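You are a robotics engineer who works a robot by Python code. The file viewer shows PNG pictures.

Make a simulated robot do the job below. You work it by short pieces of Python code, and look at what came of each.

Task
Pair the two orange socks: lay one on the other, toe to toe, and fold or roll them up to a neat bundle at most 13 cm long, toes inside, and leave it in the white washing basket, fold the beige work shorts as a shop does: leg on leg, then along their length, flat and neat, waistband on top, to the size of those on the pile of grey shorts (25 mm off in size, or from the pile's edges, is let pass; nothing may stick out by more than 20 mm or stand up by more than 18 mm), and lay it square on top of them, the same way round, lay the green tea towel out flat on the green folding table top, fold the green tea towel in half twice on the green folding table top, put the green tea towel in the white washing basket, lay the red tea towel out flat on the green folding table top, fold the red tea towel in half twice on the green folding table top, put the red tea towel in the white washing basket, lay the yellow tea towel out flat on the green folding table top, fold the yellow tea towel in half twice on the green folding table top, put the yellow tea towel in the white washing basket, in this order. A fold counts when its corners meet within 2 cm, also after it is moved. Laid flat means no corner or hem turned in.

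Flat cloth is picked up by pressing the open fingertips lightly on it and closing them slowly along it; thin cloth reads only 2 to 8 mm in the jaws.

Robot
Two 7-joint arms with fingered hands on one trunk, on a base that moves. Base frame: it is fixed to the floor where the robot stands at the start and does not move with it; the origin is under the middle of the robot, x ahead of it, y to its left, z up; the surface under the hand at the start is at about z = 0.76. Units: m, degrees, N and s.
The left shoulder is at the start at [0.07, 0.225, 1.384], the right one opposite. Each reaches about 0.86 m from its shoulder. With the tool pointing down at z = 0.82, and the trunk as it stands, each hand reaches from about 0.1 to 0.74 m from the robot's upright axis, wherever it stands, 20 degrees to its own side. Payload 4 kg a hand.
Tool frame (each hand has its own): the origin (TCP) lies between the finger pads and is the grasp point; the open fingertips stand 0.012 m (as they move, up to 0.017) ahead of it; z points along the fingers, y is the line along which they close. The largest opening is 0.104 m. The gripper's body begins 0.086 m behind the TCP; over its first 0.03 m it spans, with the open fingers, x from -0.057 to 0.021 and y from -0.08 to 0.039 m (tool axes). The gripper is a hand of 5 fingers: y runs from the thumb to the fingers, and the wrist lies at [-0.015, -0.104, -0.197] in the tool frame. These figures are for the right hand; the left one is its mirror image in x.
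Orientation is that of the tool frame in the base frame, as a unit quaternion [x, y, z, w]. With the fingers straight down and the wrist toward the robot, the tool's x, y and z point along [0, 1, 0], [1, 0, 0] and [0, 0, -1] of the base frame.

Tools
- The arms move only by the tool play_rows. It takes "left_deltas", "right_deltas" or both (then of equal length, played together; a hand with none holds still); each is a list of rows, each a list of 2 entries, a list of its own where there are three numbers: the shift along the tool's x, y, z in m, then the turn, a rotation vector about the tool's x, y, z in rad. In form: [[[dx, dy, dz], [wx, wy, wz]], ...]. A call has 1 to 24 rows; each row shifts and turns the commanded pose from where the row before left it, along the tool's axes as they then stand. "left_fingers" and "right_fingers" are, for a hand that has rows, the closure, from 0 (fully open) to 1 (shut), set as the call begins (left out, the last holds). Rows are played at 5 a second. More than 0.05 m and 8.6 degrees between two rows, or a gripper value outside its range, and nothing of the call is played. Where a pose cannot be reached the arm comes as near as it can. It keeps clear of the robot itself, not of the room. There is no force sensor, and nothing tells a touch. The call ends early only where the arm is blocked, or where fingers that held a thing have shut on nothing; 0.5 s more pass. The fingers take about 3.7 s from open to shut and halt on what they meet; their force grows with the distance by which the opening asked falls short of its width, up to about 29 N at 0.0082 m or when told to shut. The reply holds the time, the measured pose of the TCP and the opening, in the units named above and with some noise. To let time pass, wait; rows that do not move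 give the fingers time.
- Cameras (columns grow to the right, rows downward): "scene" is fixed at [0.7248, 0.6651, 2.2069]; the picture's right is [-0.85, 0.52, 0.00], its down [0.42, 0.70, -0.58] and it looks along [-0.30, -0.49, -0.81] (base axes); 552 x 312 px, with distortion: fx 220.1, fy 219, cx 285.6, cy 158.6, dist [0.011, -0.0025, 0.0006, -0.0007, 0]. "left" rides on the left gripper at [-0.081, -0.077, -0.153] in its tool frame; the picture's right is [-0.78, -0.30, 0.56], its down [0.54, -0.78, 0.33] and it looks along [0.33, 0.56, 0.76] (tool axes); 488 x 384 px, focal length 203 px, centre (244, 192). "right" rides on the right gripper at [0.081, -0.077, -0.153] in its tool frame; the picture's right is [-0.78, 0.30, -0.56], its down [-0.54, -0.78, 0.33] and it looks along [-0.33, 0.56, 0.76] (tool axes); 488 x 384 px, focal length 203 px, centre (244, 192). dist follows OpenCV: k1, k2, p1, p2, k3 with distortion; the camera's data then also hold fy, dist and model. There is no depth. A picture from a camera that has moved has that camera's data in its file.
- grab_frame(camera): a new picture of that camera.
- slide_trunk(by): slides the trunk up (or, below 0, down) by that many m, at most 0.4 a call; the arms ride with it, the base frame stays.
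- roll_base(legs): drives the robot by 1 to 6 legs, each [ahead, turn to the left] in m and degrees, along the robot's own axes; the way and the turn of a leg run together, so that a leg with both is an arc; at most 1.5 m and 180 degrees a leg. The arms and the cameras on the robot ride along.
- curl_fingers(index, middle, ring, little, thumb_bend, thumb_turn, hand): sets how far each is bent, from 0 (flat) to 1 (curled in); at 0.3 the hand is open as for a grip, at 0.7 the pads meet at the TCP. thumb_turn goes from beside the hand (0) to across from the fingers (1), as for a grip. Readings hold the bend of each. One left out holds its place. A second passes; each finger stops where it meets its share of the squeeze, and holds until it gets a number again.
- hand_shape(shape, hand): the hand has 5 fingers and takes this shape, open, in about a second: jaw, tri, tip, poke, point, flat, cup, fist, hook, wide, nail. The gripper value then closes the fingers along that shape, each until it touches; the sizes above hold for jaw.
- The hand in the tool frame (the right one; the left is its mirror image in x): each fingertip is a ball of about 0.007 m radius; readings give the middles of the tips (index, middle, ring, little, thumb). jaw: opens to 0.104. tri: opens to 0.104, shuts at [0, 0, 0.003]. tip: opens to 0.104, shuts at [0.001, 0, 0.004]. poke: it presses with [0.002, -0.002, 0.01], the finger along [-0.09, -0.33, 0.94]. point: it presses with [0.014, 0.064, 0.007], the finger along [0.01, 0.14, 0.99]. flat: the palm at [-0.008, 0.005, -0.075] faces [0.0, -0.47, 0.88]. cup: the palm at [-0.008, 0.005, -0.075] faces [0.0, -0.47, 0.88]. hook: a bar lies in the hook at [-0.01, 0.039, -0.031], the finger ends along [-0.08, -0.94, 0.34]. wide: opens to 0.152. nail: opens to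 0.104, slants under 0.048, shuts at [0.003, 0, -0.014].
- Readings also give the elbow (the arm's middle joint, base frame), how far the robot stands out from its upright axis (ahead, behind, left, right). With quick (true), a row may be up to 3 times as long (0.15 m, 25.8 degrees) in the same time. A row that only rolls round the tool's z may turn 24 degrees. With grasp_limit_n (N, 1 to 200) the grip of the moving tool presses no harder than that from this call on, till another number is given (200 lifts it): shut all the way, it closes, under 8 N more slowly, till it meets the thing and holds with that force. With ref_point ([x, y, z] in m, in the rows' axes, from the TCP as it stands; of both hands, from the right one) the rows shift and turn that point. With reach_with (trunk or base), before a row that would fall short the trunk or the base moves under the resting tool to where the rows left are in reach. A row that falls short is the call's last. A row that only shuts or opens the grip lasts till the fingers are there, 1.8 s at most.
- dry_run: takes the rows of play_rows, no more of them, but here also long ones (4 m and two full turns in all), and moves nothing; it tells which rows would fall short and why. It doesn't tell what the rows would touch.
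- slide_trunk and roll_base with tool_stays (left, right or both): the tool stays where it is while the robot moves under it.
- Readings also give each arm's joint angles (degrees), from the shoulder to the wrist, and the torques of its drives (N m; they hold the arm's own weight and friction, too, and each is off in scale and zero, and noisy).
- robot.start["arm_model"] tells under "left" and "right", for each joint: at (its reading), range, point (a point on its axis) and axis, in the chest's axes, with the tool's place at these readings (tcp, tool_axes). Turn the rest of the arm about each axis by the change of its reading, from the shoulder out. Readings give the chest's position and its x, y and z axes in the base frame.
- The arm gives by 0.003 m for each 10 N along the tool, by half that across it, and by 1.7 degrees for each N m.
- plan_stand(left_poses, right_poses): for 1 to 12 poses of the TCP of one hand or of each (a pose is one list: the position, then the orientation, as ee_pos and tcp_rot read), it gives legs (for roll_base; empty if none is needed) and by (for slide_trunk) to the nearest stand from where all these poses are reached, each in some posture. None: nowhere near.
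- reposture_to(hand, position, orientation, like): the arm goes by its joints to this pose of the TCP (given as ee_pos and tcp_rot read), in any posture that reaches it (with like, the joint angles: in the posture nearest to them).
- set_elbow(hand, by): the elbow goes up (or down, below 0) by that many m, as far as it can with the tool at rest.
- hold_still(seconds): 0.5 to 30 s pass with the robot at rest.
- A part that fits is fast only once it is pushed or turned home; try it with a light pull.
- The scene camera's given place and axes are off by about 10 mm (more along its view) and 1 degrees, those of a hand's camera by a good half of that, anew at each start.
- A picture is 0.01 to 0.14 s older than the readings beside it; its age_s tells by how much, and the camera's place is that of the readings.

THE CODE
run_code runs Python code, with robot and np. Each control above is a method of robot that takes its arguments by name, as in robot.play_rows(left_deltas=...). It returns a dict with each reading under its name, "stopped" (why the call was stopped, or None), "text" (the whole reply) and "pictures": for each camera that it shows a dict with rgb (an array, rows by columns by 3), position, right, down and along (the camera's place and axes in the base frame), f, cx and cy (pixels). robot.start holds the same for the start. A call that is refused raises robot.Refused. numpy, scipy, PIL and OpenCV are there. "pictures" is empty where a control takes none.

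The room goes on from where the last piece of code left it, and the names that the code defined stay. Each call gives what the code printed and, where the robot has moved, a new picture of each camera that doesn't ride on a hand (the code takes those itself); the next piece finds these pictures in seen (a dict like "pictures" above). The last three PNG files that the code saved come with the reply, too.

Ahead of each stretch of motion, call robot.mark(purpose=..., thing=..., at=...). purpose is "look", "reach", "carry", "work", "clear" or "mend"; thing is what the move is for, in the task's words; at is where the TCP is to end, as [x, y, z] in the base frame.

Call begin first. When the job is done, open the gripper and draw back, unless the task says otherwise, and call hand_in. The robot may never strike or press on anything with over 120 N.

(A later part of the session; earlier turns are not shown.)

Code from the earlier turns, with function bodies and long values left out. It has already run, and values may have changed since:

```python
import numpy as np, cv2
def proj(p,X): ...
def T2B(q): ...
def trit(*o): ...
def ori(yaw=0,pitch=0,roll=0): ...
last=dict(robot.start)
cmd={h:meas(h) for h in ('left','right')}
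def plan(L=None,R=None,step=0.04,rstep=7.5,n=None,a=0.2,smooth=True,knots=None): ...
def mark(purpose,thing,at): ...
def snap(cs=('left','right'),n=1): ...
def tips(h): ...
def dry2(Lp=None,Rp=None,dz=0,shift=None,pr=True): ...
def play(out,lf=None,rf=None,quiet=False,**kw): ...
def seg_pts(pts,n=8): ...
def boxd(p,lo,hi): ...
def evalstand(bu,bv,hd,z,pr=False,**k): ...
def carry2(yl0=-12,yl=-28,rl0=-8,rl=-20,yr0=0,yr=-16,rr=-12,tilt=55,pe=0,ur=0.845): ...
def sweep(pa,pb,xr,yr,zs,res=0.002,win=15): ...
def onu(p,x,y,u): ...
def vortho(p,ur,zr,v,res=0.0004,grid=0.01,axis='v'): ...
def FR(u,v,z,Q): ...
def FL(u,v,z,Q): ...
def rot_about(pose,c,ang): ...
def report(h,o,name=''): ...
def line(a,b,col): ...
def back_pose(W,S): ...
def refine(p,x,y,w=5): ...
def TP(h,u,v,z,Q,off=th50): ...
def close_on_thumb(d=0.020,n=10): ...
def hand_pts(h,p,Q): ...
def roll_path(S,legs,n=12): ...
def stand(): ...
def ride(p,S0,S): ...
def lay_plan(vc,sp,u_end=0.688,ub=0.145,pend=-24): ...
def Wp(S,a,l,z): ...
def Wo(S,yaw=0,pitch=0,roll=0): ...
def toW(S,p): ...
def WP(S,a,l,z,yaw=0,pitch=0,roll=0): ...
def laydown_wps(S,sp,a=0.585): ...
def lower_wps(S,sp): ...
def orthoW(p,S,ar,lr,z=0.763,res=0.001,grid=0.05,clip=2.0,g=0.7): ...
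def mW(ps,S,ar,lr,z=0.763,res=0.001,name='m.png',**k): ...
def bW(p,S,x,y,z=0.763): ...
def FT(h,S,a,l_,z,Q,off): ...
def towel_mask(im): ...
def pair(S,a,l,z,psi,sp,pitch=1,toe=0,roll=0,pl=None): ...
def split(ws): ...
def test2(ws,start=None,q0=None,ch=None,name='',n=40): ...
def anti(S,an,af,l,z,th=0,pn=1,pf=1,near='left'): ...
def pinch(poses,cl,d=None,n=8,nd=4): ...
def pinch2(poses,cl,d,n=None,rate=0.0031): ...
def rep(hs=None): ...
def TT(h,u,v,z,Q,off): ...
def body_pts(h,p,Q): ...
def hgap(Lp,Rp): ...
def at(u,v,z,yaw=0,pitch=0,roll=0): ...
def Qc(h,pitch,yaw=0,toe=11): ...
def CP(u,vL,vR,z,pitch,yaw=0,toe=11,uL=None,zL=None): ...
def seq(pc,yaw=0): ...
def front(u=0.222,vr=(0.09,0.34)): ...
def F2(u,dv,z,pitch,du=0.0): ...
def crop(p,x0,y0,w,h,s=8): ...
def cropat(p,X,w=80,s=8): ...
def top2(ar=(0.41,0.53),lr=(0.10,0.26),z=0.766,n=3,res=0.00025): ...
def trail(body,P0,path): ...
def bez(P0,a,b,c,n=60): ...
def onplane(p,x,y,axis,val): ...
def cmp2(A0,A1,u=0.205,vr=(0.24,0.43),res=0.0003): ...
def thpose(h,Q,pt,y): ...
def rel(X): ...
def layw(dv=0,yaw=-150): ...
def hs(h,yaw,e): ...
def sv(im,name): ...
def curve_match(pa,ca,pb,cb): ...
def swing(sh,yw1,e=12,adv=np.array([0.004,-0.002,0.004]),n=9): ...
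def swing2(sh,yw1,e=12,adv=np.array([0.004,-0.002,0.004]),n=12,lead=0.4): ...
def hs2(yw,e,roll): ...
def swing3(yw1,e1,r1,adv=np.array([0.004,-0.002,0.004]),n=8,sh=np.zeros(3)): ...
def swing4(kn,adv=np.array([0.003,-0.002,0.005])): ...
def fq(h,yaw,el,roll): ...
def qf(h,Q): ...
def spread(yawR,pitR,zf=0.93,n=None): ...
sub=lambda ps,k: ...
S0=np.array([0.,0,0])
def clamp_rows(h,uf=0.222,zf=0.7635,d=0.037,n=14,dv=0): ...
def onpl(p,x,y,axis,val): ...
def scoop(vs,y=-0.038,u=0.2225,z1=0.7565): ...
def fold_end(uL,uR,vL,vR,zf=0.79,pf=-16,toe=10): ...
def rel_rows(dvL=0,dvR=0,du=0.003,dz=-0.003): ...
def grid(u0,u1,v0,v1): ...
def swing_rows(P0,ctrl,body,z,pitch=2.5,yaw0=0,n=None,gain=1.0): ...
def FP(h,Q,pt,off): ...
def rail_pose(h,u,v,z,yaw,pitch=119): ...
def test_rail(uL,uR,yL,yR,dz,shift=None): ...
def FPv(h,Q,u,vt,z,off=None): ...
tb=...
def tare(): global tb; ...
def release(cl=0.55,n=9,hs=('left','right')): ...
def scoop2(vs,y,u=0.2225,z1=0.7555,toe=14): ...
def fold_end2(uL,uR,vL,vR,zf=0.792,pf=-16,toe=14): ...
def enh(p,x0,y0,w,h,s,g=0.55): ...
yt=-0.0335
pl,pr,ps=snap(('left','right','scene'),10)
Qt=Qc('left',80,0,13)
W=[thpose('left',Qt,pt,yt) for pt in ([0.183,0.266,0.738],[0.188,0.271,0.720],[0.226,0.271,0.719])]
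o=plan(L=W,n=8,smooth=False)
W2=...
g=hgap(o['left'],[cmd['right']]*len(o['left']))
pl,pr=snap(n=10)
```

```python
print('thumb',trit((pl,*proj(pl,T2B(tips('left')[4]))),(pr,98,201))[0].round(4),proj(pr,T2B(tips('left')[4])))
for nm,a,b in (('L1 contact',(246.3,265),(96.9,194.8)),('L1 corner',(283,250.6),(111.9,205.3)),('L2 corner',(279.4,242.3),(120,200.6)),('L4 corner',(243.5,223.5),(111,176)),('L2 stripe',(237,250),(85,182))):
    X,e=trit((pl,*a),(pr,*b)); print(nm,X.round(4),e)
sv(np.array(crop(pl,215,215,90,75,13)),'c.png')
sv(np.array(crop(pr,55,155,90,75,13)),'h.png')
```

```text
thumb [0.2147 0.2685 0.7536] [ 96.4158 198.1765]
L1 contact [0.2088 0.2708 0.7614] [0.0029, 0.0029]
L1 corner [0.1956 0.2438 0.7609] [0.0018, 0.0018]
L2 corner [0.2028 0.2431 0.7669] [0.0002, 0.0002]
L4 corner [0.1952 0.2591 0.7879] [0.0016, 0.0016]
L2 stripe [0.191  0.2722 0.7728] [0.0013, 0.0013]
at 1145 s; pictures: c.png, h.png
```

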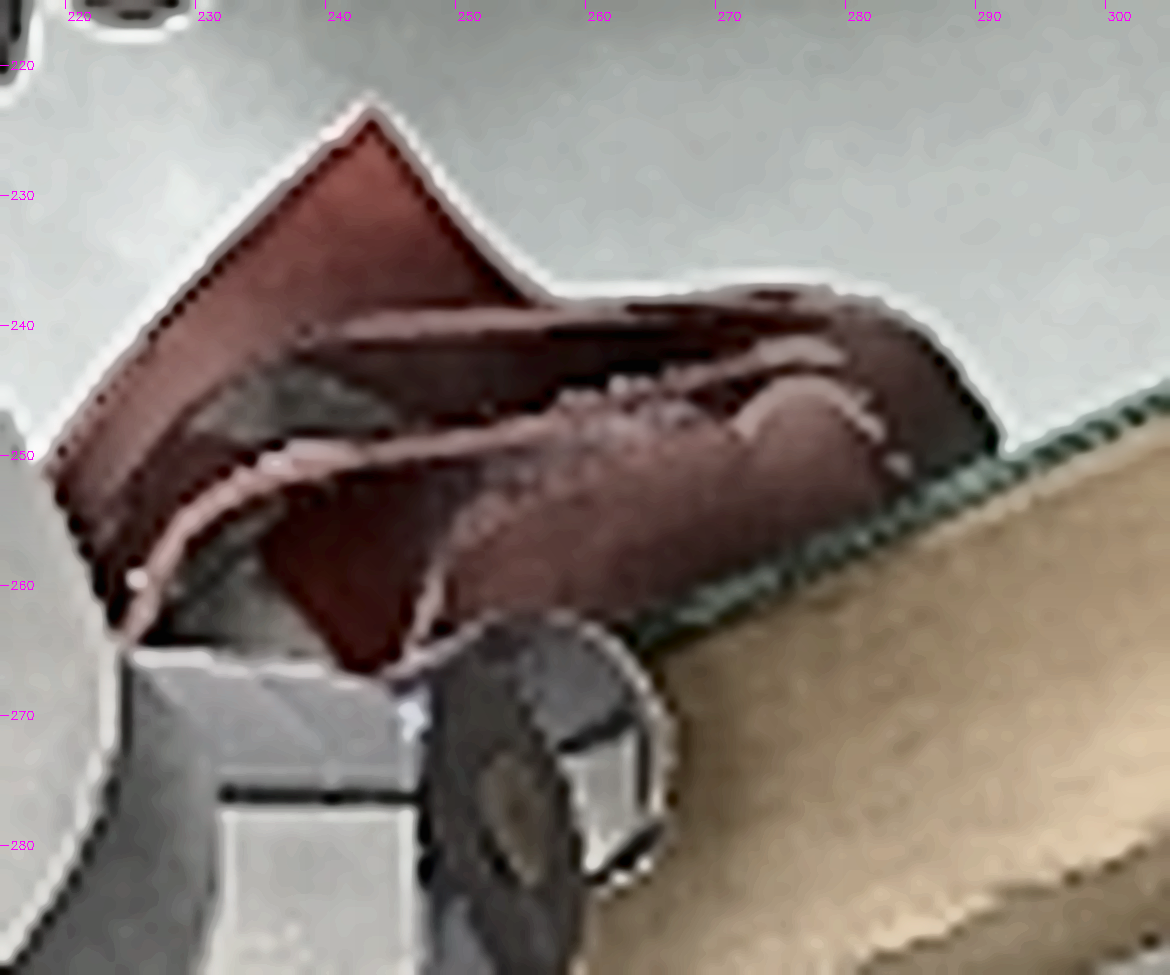

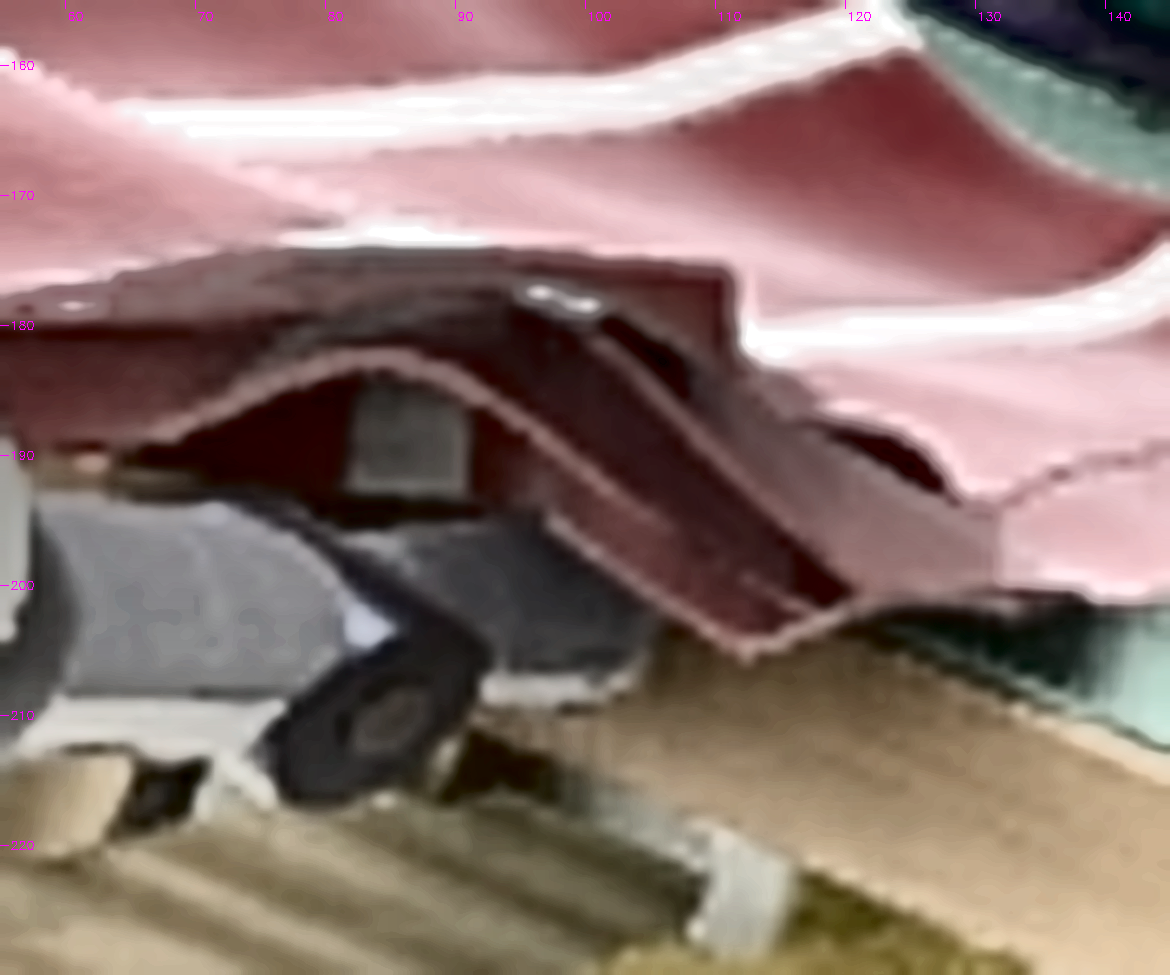

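```python
o=plan(L=[thpose('left',Qc('left',76,0,13),[0.2075,0.271,0.7565],yt)],n=4)
if dry2(o['left'],None): play(o,quiet=True)
pl,pr=snap(n=10)
sv(np.hstack([enh(pl,215,215,90,80,8,0.7),enh(pr,55,155,90,80,8,0.7)]),'c.png')
```

```text
every row is in reach
at 1146 s; pictures: scene, c.png
```

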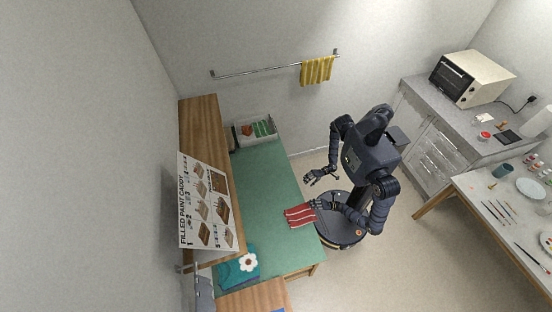

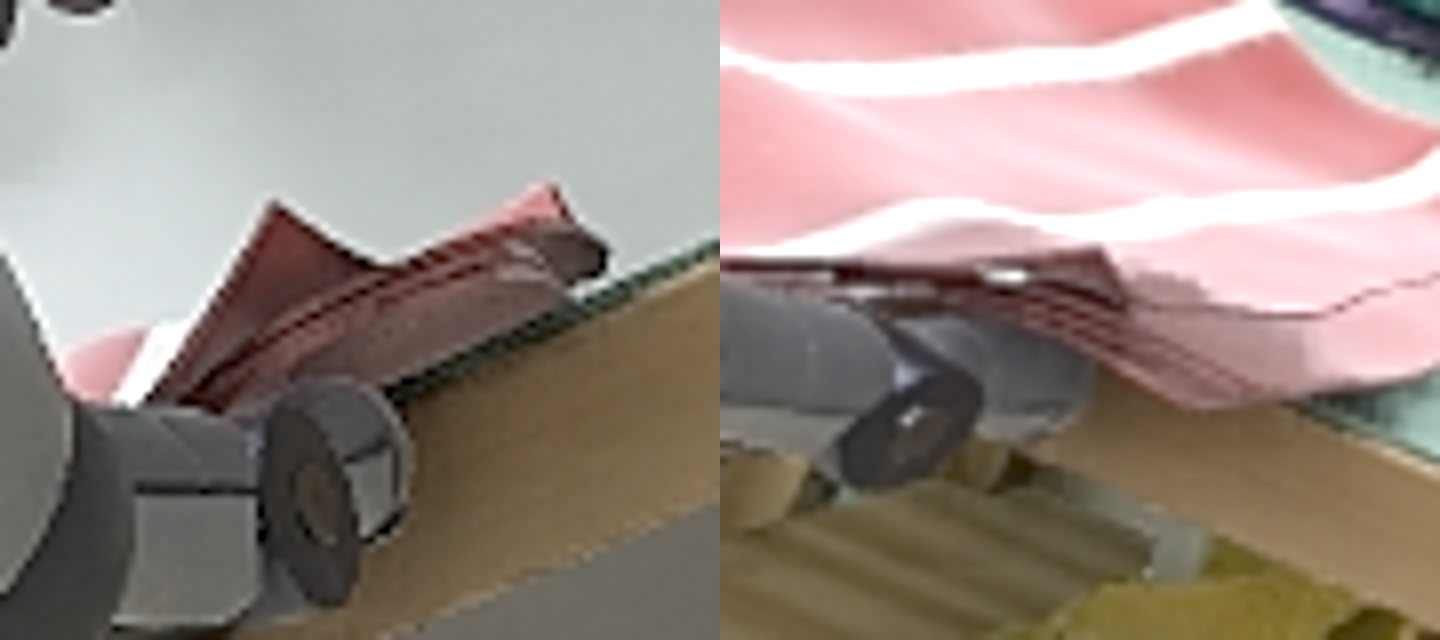

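```python
sv(np.array(crop(pl,230,228,70,45,16)),'c.png')
sv(np.array(crop(pr,75,175,70,45,16)),'h.png')
for nm,a,b in (('L4',(249,240),(102.8,185.8)),('L1',(281.9,248.8),(114.4,206)),('L3',(280,243.5),(122,204))):
    X,e=trit((pl,*a),(pr,*b)); print(nm,X.round(4),e)
```

```text
L4 [0.1898 0.2598 0.7778] [0.0019, 0.0019]
L1 [0.192  0.2423 0.7637] [0.0005, 0.0005]
L3 [0.1993 0.2411 0.7669] [0.0024, 0.0024]
at 1146 s; pictures: c.png, h.png
```

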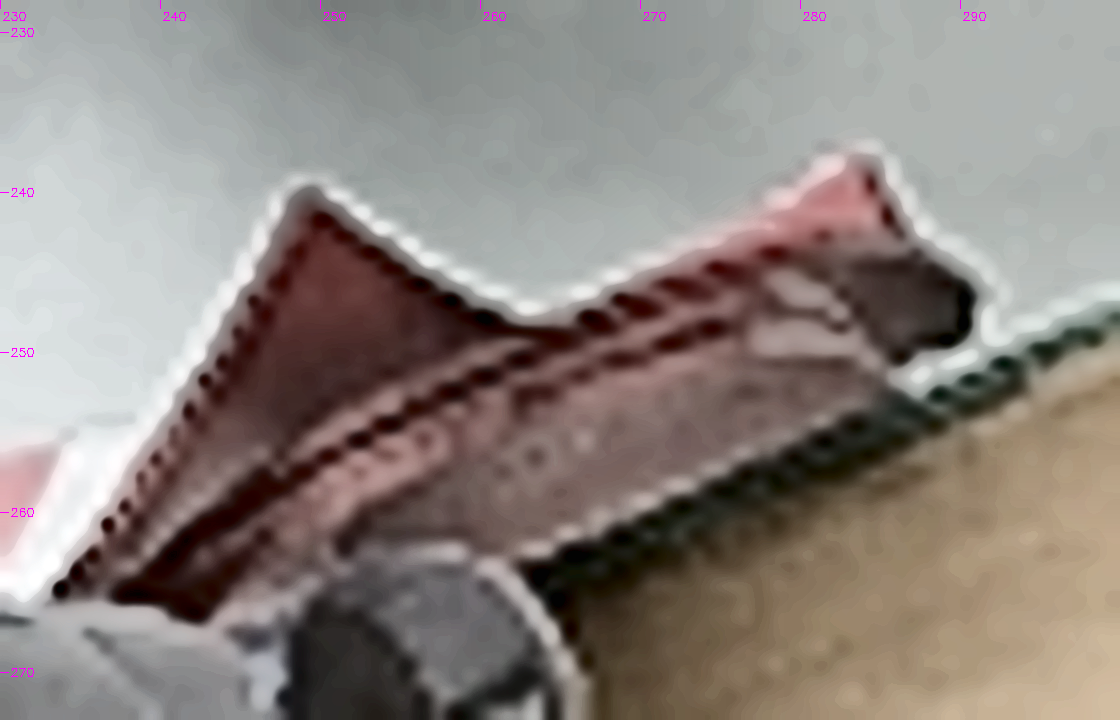

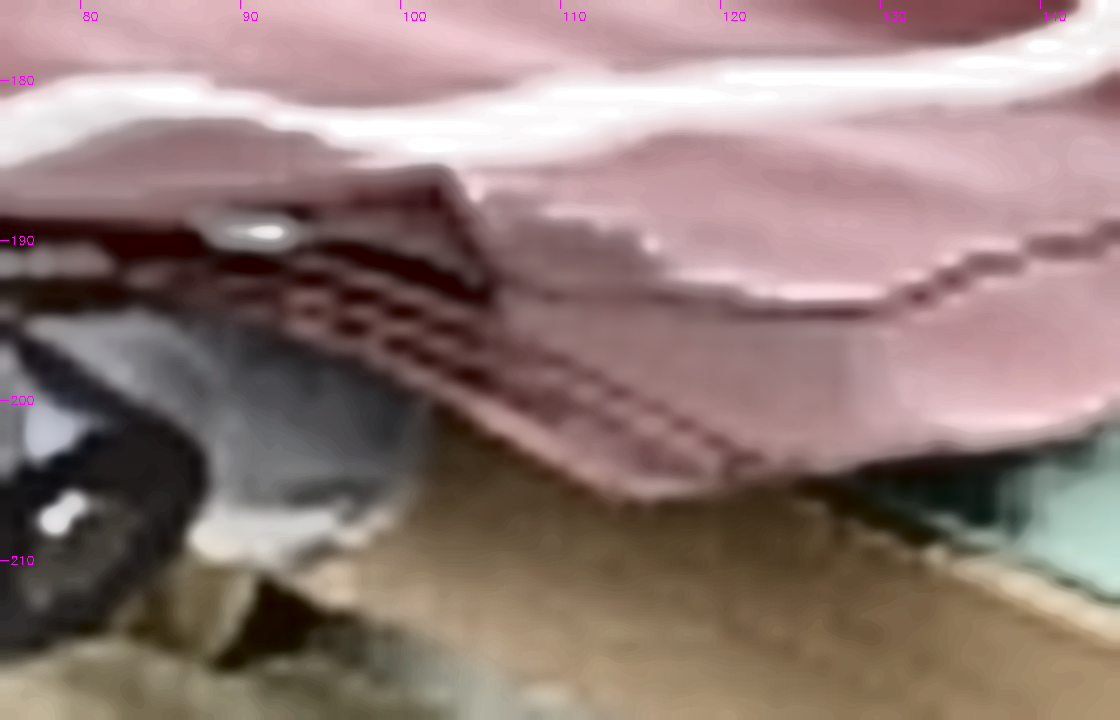

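```python
Qt=Qc('left',76,0,13)
mark('mend','red tea towel',thpose('left',Qt,[0.19,0.274,0.758],yt)[0])
o=plan(L=[thpose('left',Qt,[0.1935,0.274,0.7575],yt)],n=5)
if dry2(o['left'],None): play(o,quiet=True)
print(tips('left')[4])
pl,pr=snap(n=10)
sv(np.hstack([enh(pl,220,225,80,70,9,0.7),enh(pr,55,165,80,70,9,0.7)]),'c.png')
```

```text
every row is in reach
[0.1947 0.2738 0.7562]
at 1147 s; pictures: scene, c.png
```

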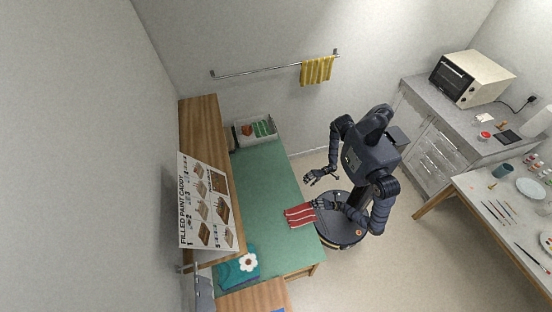

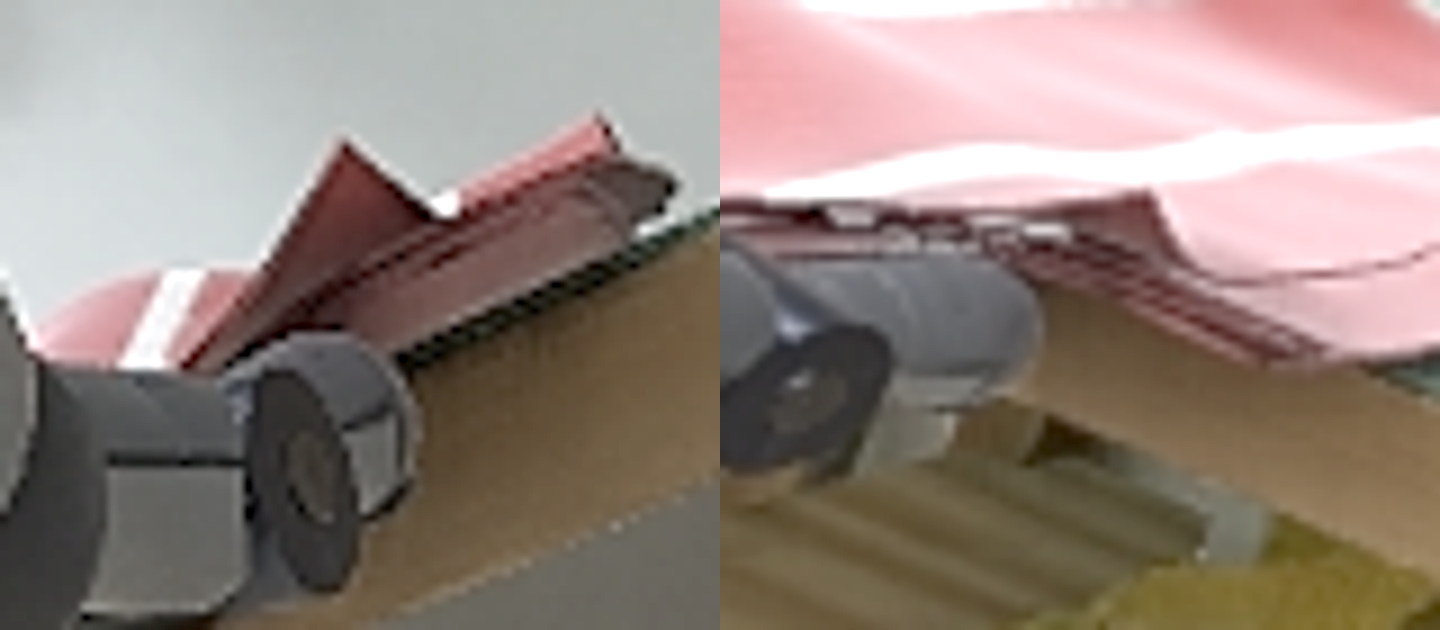

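```python
o=plan(L=[thpose('left',Qt,[0.1892,0.275,0.7572],yt)],n=2)
play(o,quiet=True)
print(tips('left')[4])
pl,pr=snap(n=10)
sv(np.hstack([enh(pl,220,225,80,70,9,0.7),enh(pr,55,165,80,70,9,0.7)]),'c.png')
```

```text
[0.1899 0.2744 0.7561]
at 1149 s; pictures: scene, c.png
```

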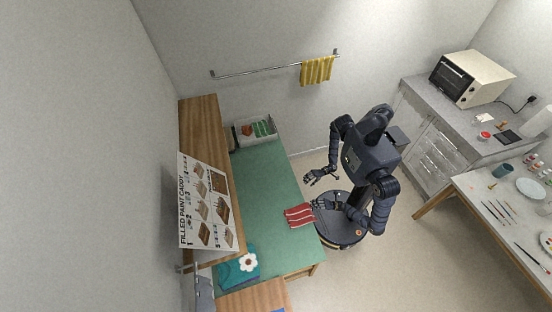

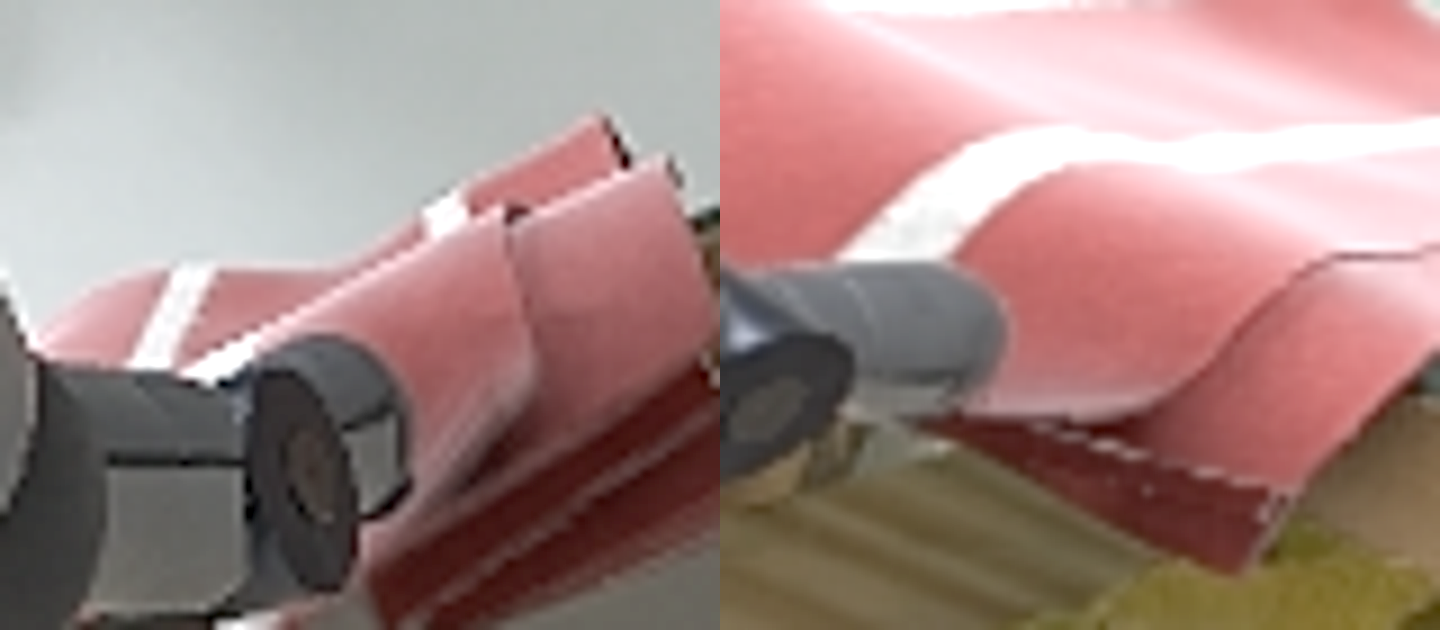

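```python
Qp=Qc('left',56,0,8); offL=np.array([0.0115,0.0405,0.004])
pA=FPv('left',Qp,0.244,0.279,0.783,offL); pB=FPv('left',Qp,0.244,0.279,0.7678,offL)
W=[thpose('left',Qc('left',68,0,11),[0.176,0.277,0.735],-0.037),thpose('left',Qp,[0.178,0.279,0.718],-0.041),pA,(pB[0]+[0,0,0.008],Qp)]
o=plan(L=W,n=11,smooth=False)
g=hgap(o['left']+[(pB[0]+[0,-0.025,0],Qp)],[cmd['right']]*12); print(g)
if g>0.012 and dry2(o['left']+[pB],None):
    play(o,lf=0.36,quiet=True); tare(); print(last['left_fingertips'])
    play(plan(L=[pB],n=2),quiet=True); rep(['left'])
pl,pr=snap(n=8)
a0=enh(pr,55,165,90,70,7,0.7)
sv(np.hstack([enh(pl,215,165,90,70,7,0.7),a0]),'c.png')
```

```text
0.052114620428109285
   every row is in reach
[[-0.0063, 0.0396, 0.0037], [0.0108, 0.0402, 0.0041], [0.0277, 0.0397, -0.0002], [0.0418, 0.042, -0.0108], [0.0005, -0.041, 0.003]]
left F [-0.1 -0.4 -3.1] dz mm 0.4 [[0.243, 0.2723, 0.7697], [0.2447, 0.289, 0.7691], [0.1974, 0.2789, 0.7019]]
at 1153 s; pictures: scene, c.png
```

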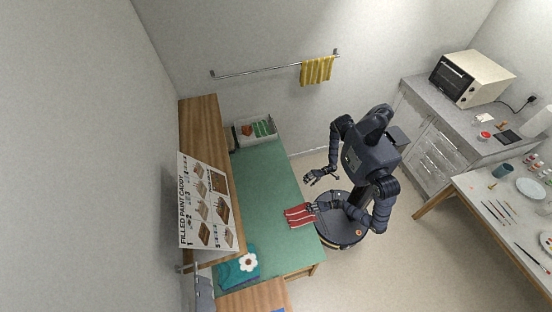

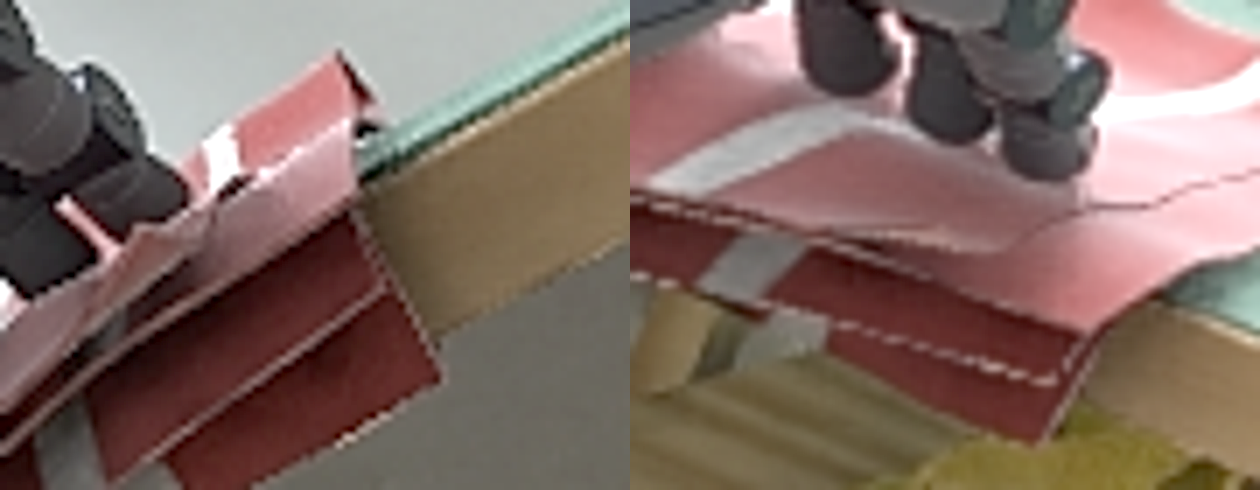

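```python
pC=FPv('left',Qp,0.245,0.261,0.7662,offL)
play(plan(L=[(pB[0]+[0,-0.001,-0.0016],Qp),pC],n=7,smooth=False),quiet=True); rep(['left'])
pl,pr=snap(n=8)
sv(np.vstack([np.hstack([enh(pl,205,165,90,70,7,0.7),enh(pr,55,165,90,70,7,0.7)]),np.hstack([a0*0,a0])]),'c.png')
```

```text
left F [-0.2 -4.6 -7.1] dz mm 1.6 [[0.244, 0.2556, 0.7694], [0.2456, 0.2724, 0.7688], [0.1986, 0.2619, 0.7014]]
at 1155 s; pictures: scene, c.png
```

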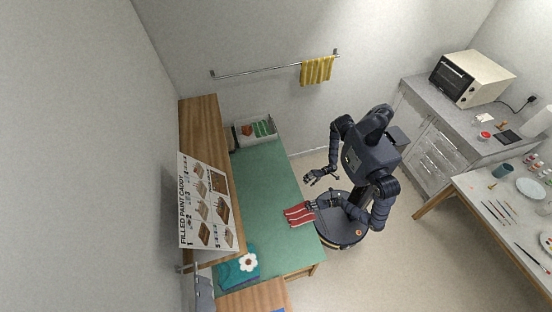

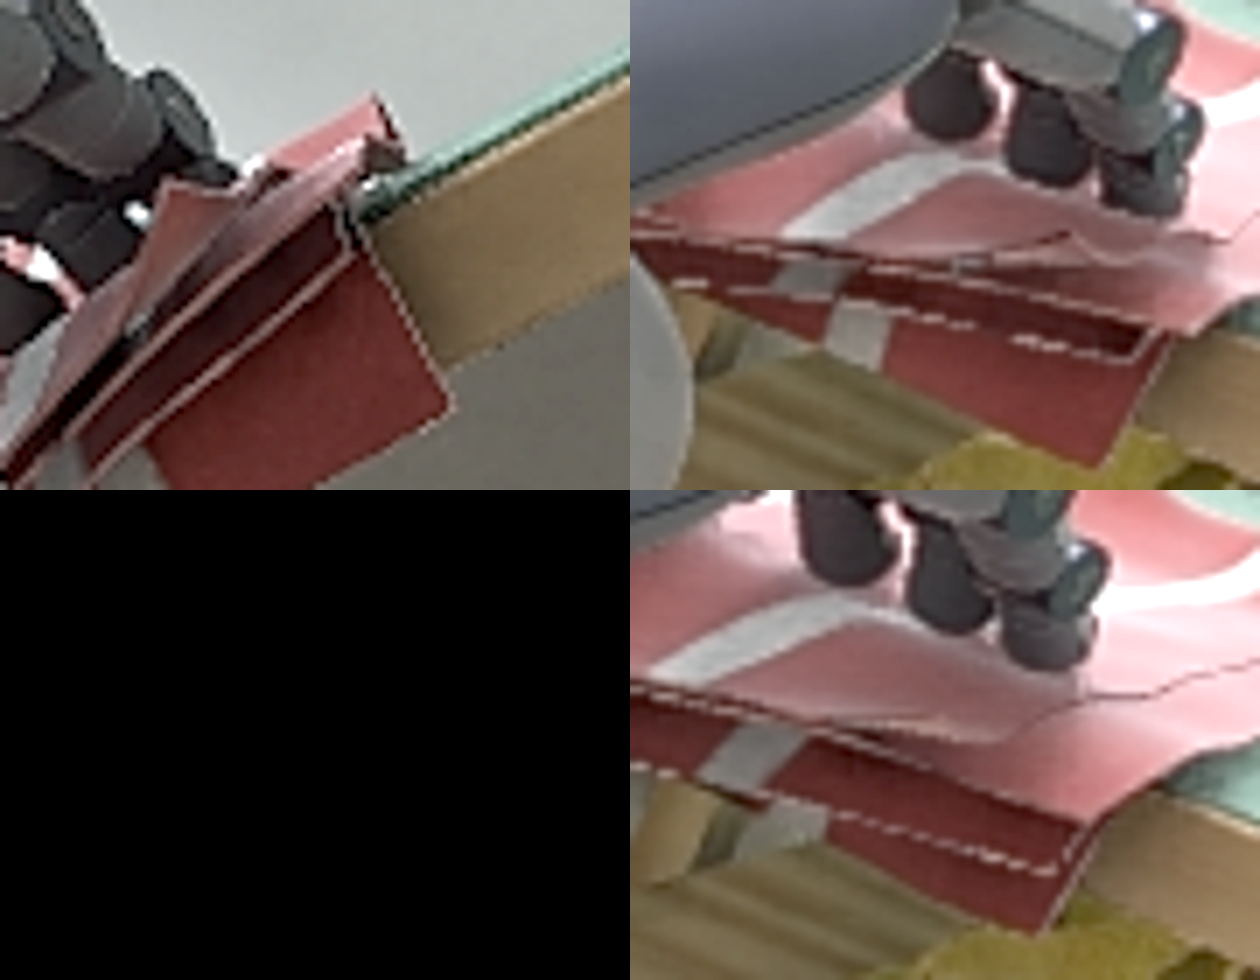

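```python
p,Q=cmd['left']
o=plan(L=[(p+[0,0,0.012],Q),(p+[-0.03,0.006,0.020],Q),(np.array([0.165,0.285,0.775]),Qc('left',58,0,12))],n=7,smooth=False)
g=hgap(o['left'],[cmd['right']]*7); print(g)
if dry2(o['left'],None): play(o,quiet=True)
pl,pr,ps=snap(('left','right','scene'),10)
sv(np.hstack([np.array(crop(pl,265,180,75,75,9)),np.array(crop(pr,85,180,75,75,9))]),'c.png')
mW([ps],S0,(0.17,0.47),(0.2,0.47),0.767,0.0006)
```

```text
0.03973532746134075
   every row is in reach
at 1156 s; pictures: scene, c.png, m.png
```

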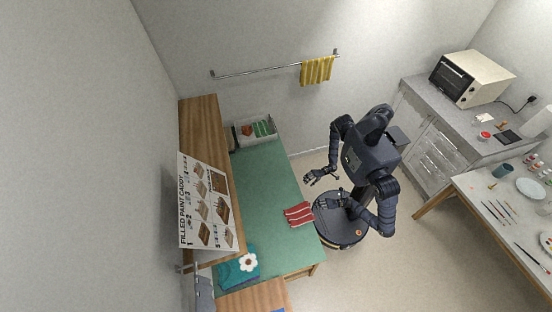

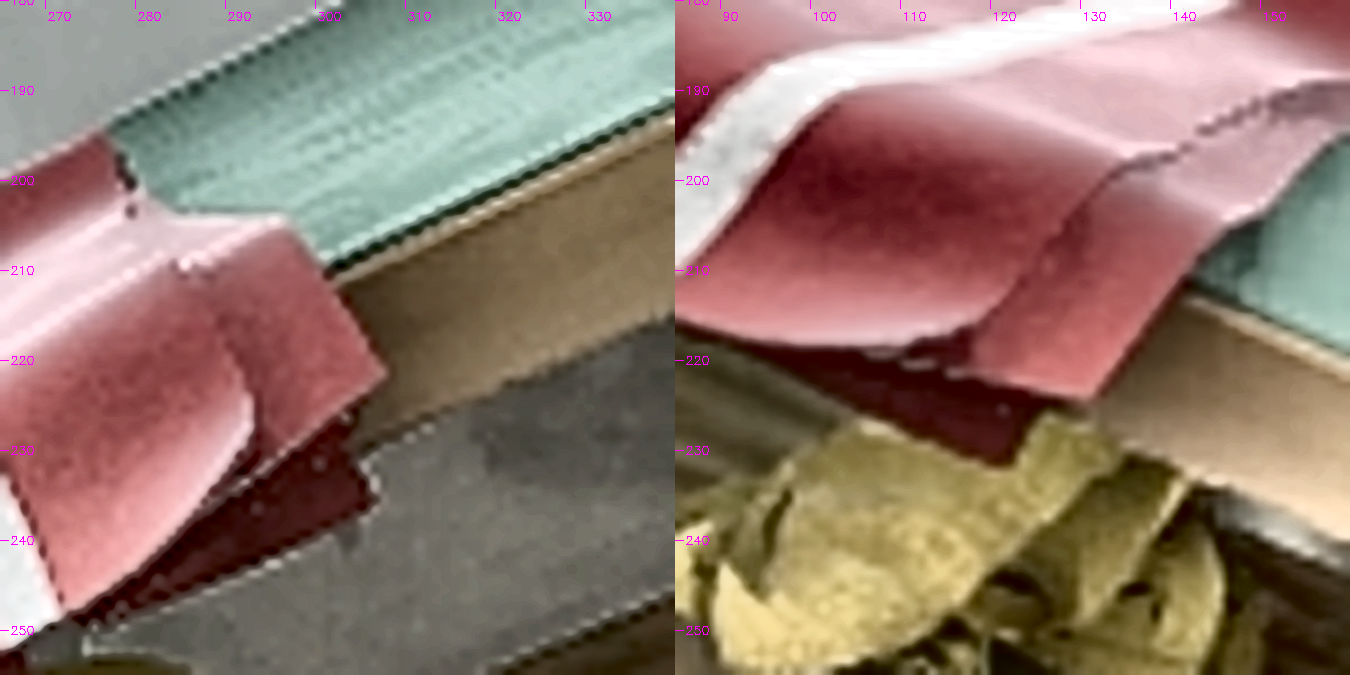

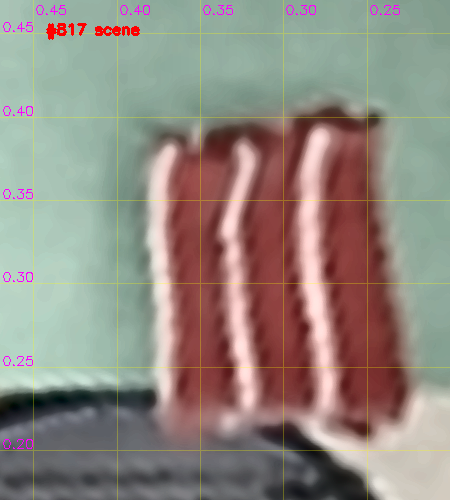

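```python
C={}
for nm,a,b in (('L4',(293,228),(117,216.5)),('L3',(308,221.5),(131,224.3)),('L2',(304.5,229.5),(123,227.5)),('L1',(307,236),(122,232)),('L4e',(285,209),(135,198)),('L3e',(297,204),(146,204.5))):
    C[nm],e=trit((pl,*a),(pr,*b)); print(nm,C[nm].round(4),e)
sv(np.hstack([enh(pl,255,195,65,65,10,0.5),enh(pr,85,190,65,65,10,0.5)]),'c.png')
```

```text
L4 [0.2165 0.2448 0.7472] [0.0019, 0.0019]
L3 [0.2132 0.2277 0.7472] [0.0022, 0.0022]
L2 [0.2151 0.2343 0.7403] [0.0028, 0.0028]
L1 [0.2238 0.2355 0.731 ] [0.0023, 0.0023]
L4e [0.2414 0.2442 0.7663] [0.0015, 0.0015]
L3e [0.2387 0.229  0.7656] [0.0017, 0.0017]
at 1156 s; pictures: c.png
```

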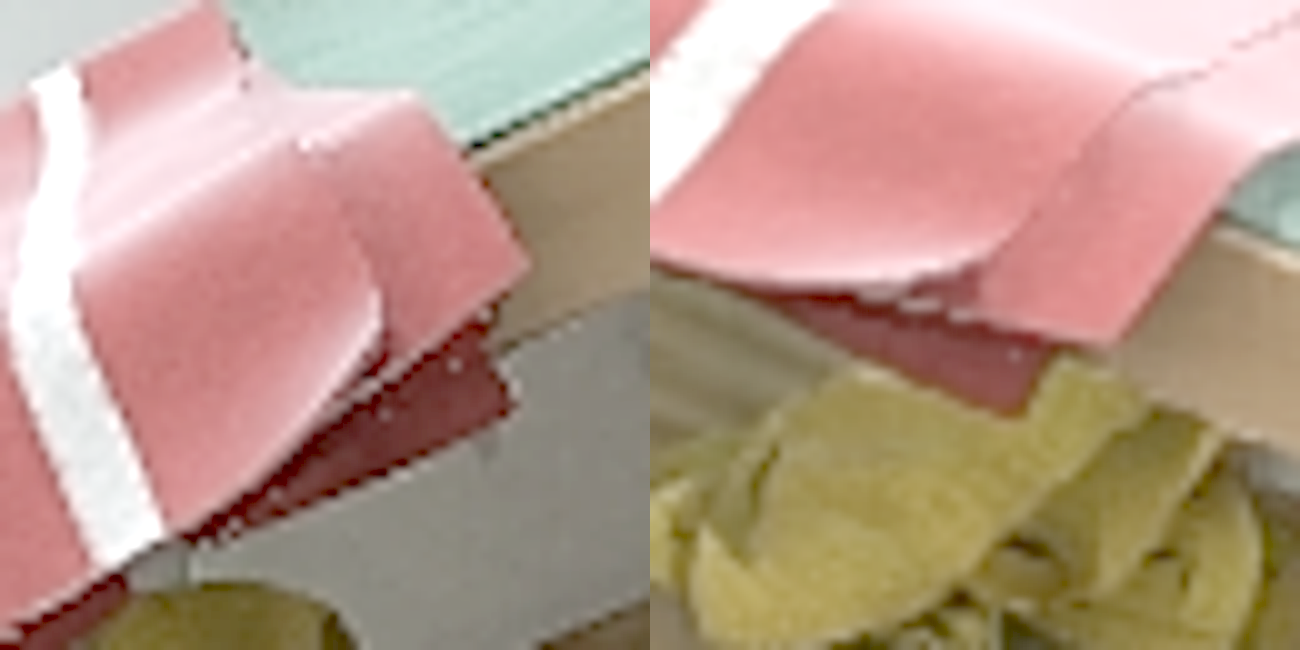

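```python
Qd=ori(-82,-14); offL=np.array(last['left_fingertips'][1])
pA=FP('left',Qd,[0.254,0.364,0.80],offL)
Lw=[(np.array([0.165,0.31,0.805]),Qc('left',50,-8,10)),(np.array([0.20,0.375,0.835]),ori(-48,20)),pA]
o=plan(L=Lw)
g=hgap(o['left'],[cmd['right']]*len(o['left'])); print(g)
mark('mend','red tea towel',pA[0]+[0,-0.015,-0.03])
if dry2(o['left'],None): play(o,quiet=True)
pl,pr,ps=snap(('left','right','scene'),6)
sv(np.hstack([pl['rgb'],pr['rgb']]),'h.png')
mW([pl,ps],S0,(0.17,0.47),(0.2,0.47),0.770,0.0006)
```

```text
0.04729888233688782
   every row is in reach
at 1160 s; pictures: scene, h.png, m.png
```

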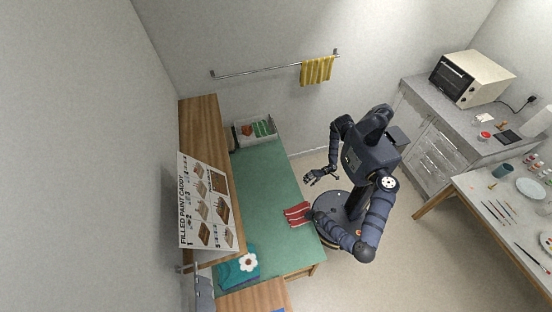

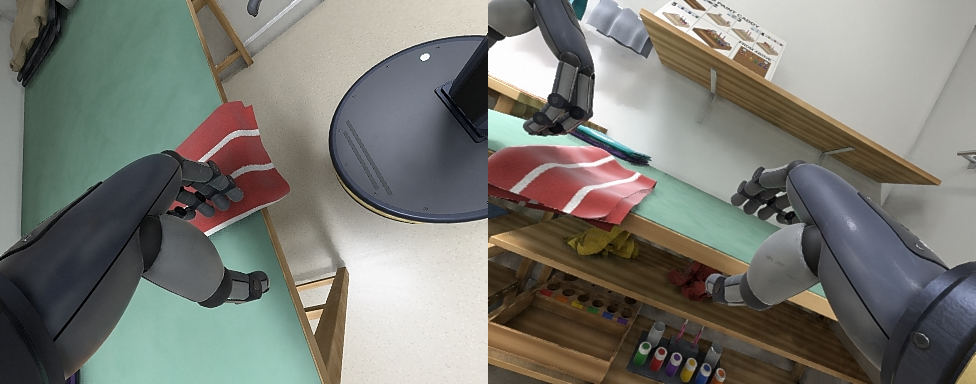

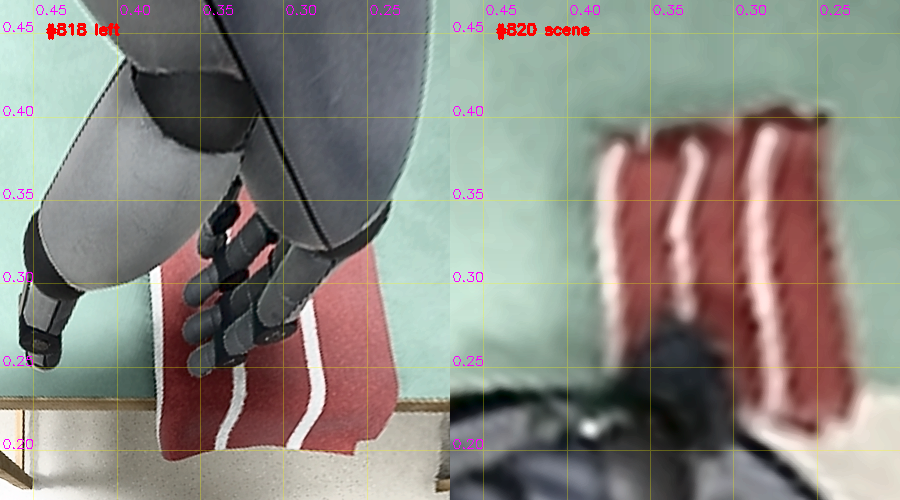

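```python
a0=enh(pr,70,180,90,65,7,0.7)
tare()
W=[FP('left',Qd,[0.254,v,z],offL) for v,z in ((0.369,0.794),(0.371,0.787),(0.3705,0.782),(0.368,0.7785),(0.364,0.776),(0.360,0.773),(0.357,0.770),(0.3555,0.7675),(0.355,0.7662))]
if dry2(W,None): play({'left':W},quiet=True)
rep(['left'])
pl,pr,ps=snap(('left','right','scene'),6)
sv(np.hstack([a0,enh(pr,70,180,90,65,7,0.7)]),'c.png')
mW([pl,ps],S0,(0.17,0.47),(0.2,0.47),0.767,0.0006)
```

```text
every row is in reach
left F [-0.8 -0.1 -5.8] dz mm 3.0 [[0.2374, 0.3546, 0.7702], [0.254, 0.3561, 0.7696], [0.2329, 0.4304, 0.7893]]
at 1163 s; pictures: scene, c.png, m.png
```

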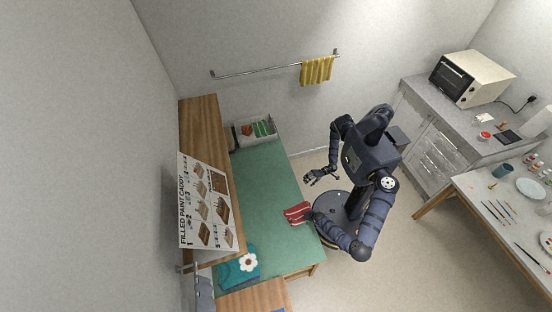

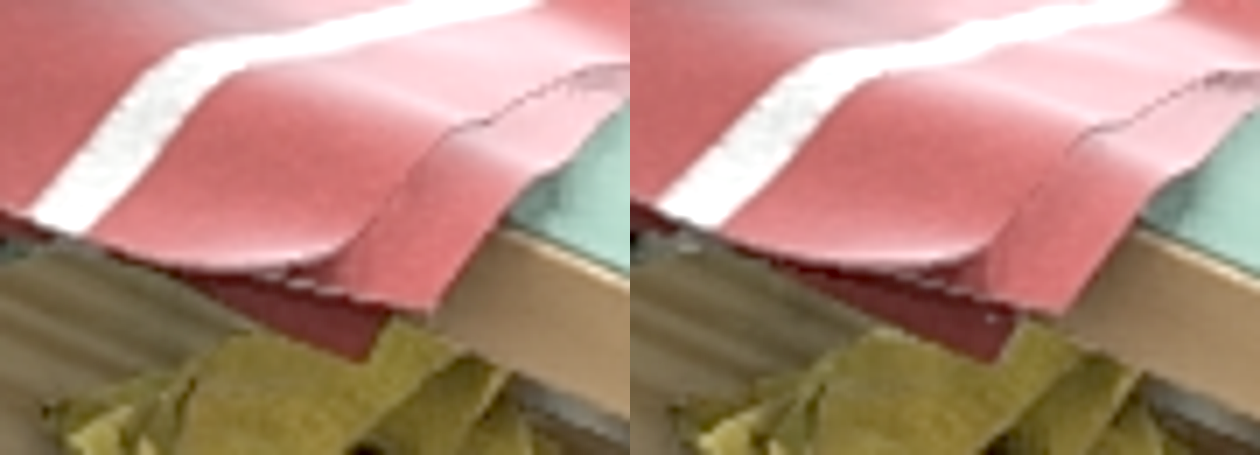

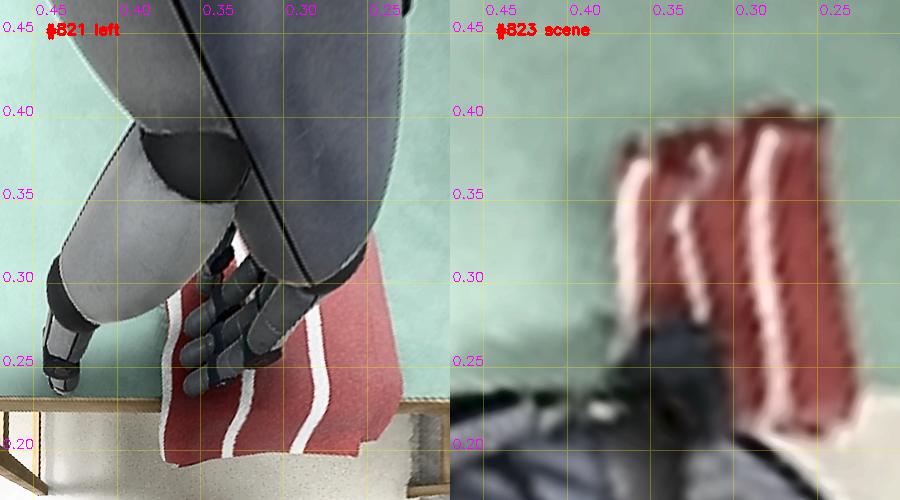

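```python
Qp=Qc('right',56,0,8); offR=np.array(last['right_fingertips'][1])
pA=FPv('right',Qp,0.244,0.277,0.784,offR); pB=FPv('right',Qp,0.244,0.277,0.7688,offR)
W=[thpose('right',Qp,[0.150,0.20,0.735],-0.041),thpose('right',Qp,[0.168,0.272,0.720],-0.041),pA,(pB[0]+[0,0,0.007],Qp)]
o=plan(R=W,step=0.025)
g=hgap([cmd['left']]*len(o['right']),o['right']); print(g,len(o['right']))
mark('mend','red tea towel',pB[0]+[0,-0.012,0])
if g>0.015 and dry2(None,o['right']+[pB]):
    play(o,quiet=True); tb['right']=np.array(last['right_joint torques'])
    play(plan(R=[pB],n=2),quiet=True); rep()
pl,pr=snap(n=6)
mW([pl],S0,(0.17,0.37),(0.2,0.42),0.767,0.0004)
sv(np.array(crop(pr,120,140,200,150,5)),'c.png')
```

```text
0.03057720484043477 12
   every row is in reach
left F [  0.7  -2.1 -10.1] dz mm 3.5 [[0.2383, 0.3509, 0.7695], [0.2546, 0.354, 0.7702], [0.2331, 0.4303, 0.7897]]
right F [ 1.6  1.  -0.6] dz mm 1.0 [[0.2417, 0.2846, 0.7716], [0.2439, 0.2677, 0.7697], [0.1965, 0.2787, 0.7048]]
at 1167 s; pictures: scene, m.png, c.png
```

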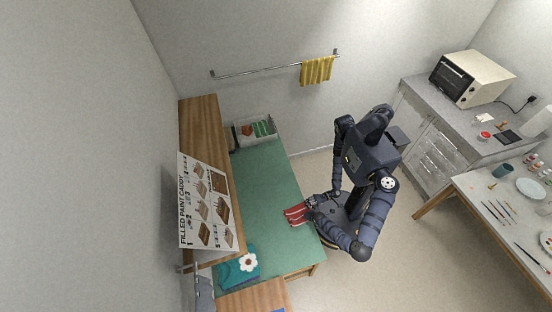

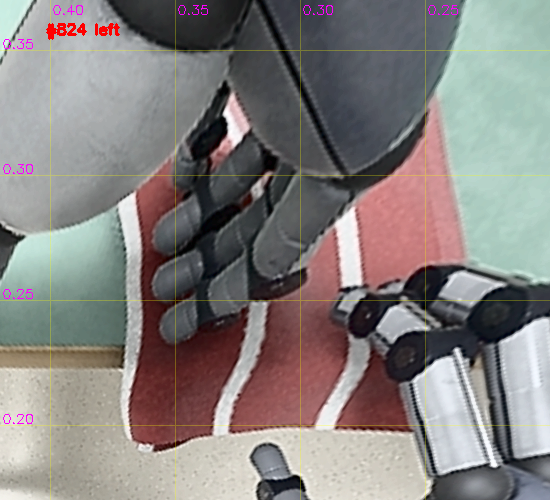

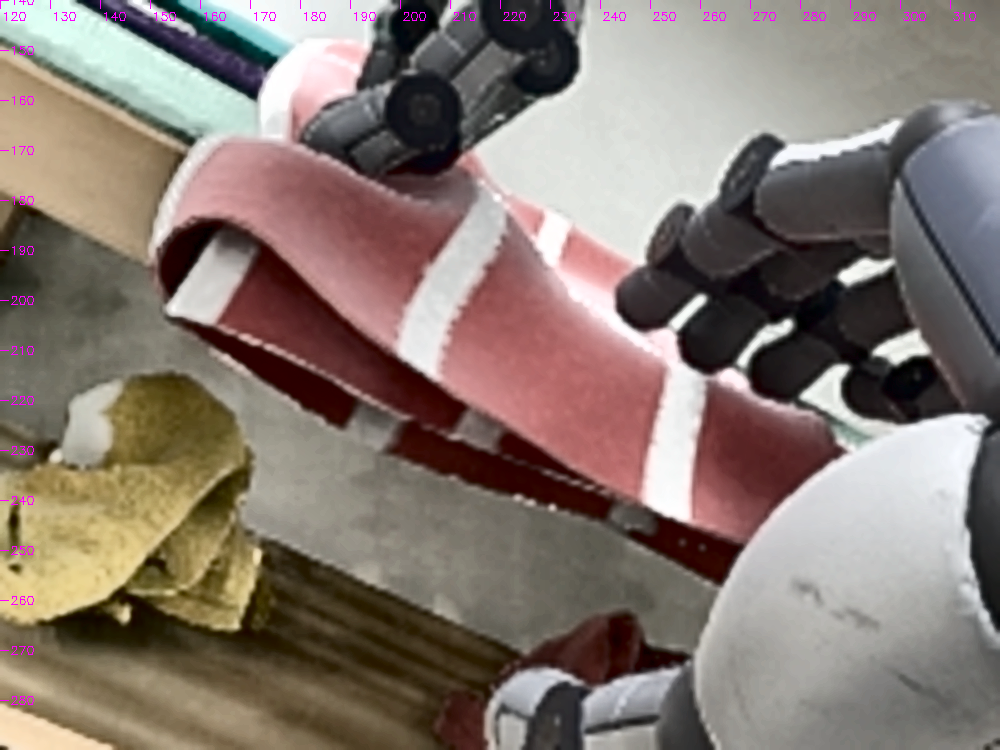

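```python
pC=FPv('right',Qp,0.248,0.266,0.7675,offR)
play(plan(R=[(pB[0]+[0,-0.0005,-0.0013],Qp),pC],n=6,smooth=False),quiet=True); rep()
pl,pr=snap(n=6)
mW([pl],S0,(0.17,0.37),(0.2,0.42),0.767,0.0004)
sv(np.array(crop(pr,120,140,200,150,5)),'c.png')
```

```text
left F [  0.6  -3.2 -11.9] dz mm 3.5 [[0.2381, 0.3518, 0.7707], [0.2546, 0.3537, 0.7696], [0.2332, 0.4303, 0.7897]]
right F [ 1.6 -0.4 -3.4] dz mm 0.7 [[0.2451, 0.2745, 0.7701], [0.2485, 0.2572, 0.7686], [0.2, 0.2685, 0.7031]]
at 1168 s; pictures: scene, m.png, c.png
```

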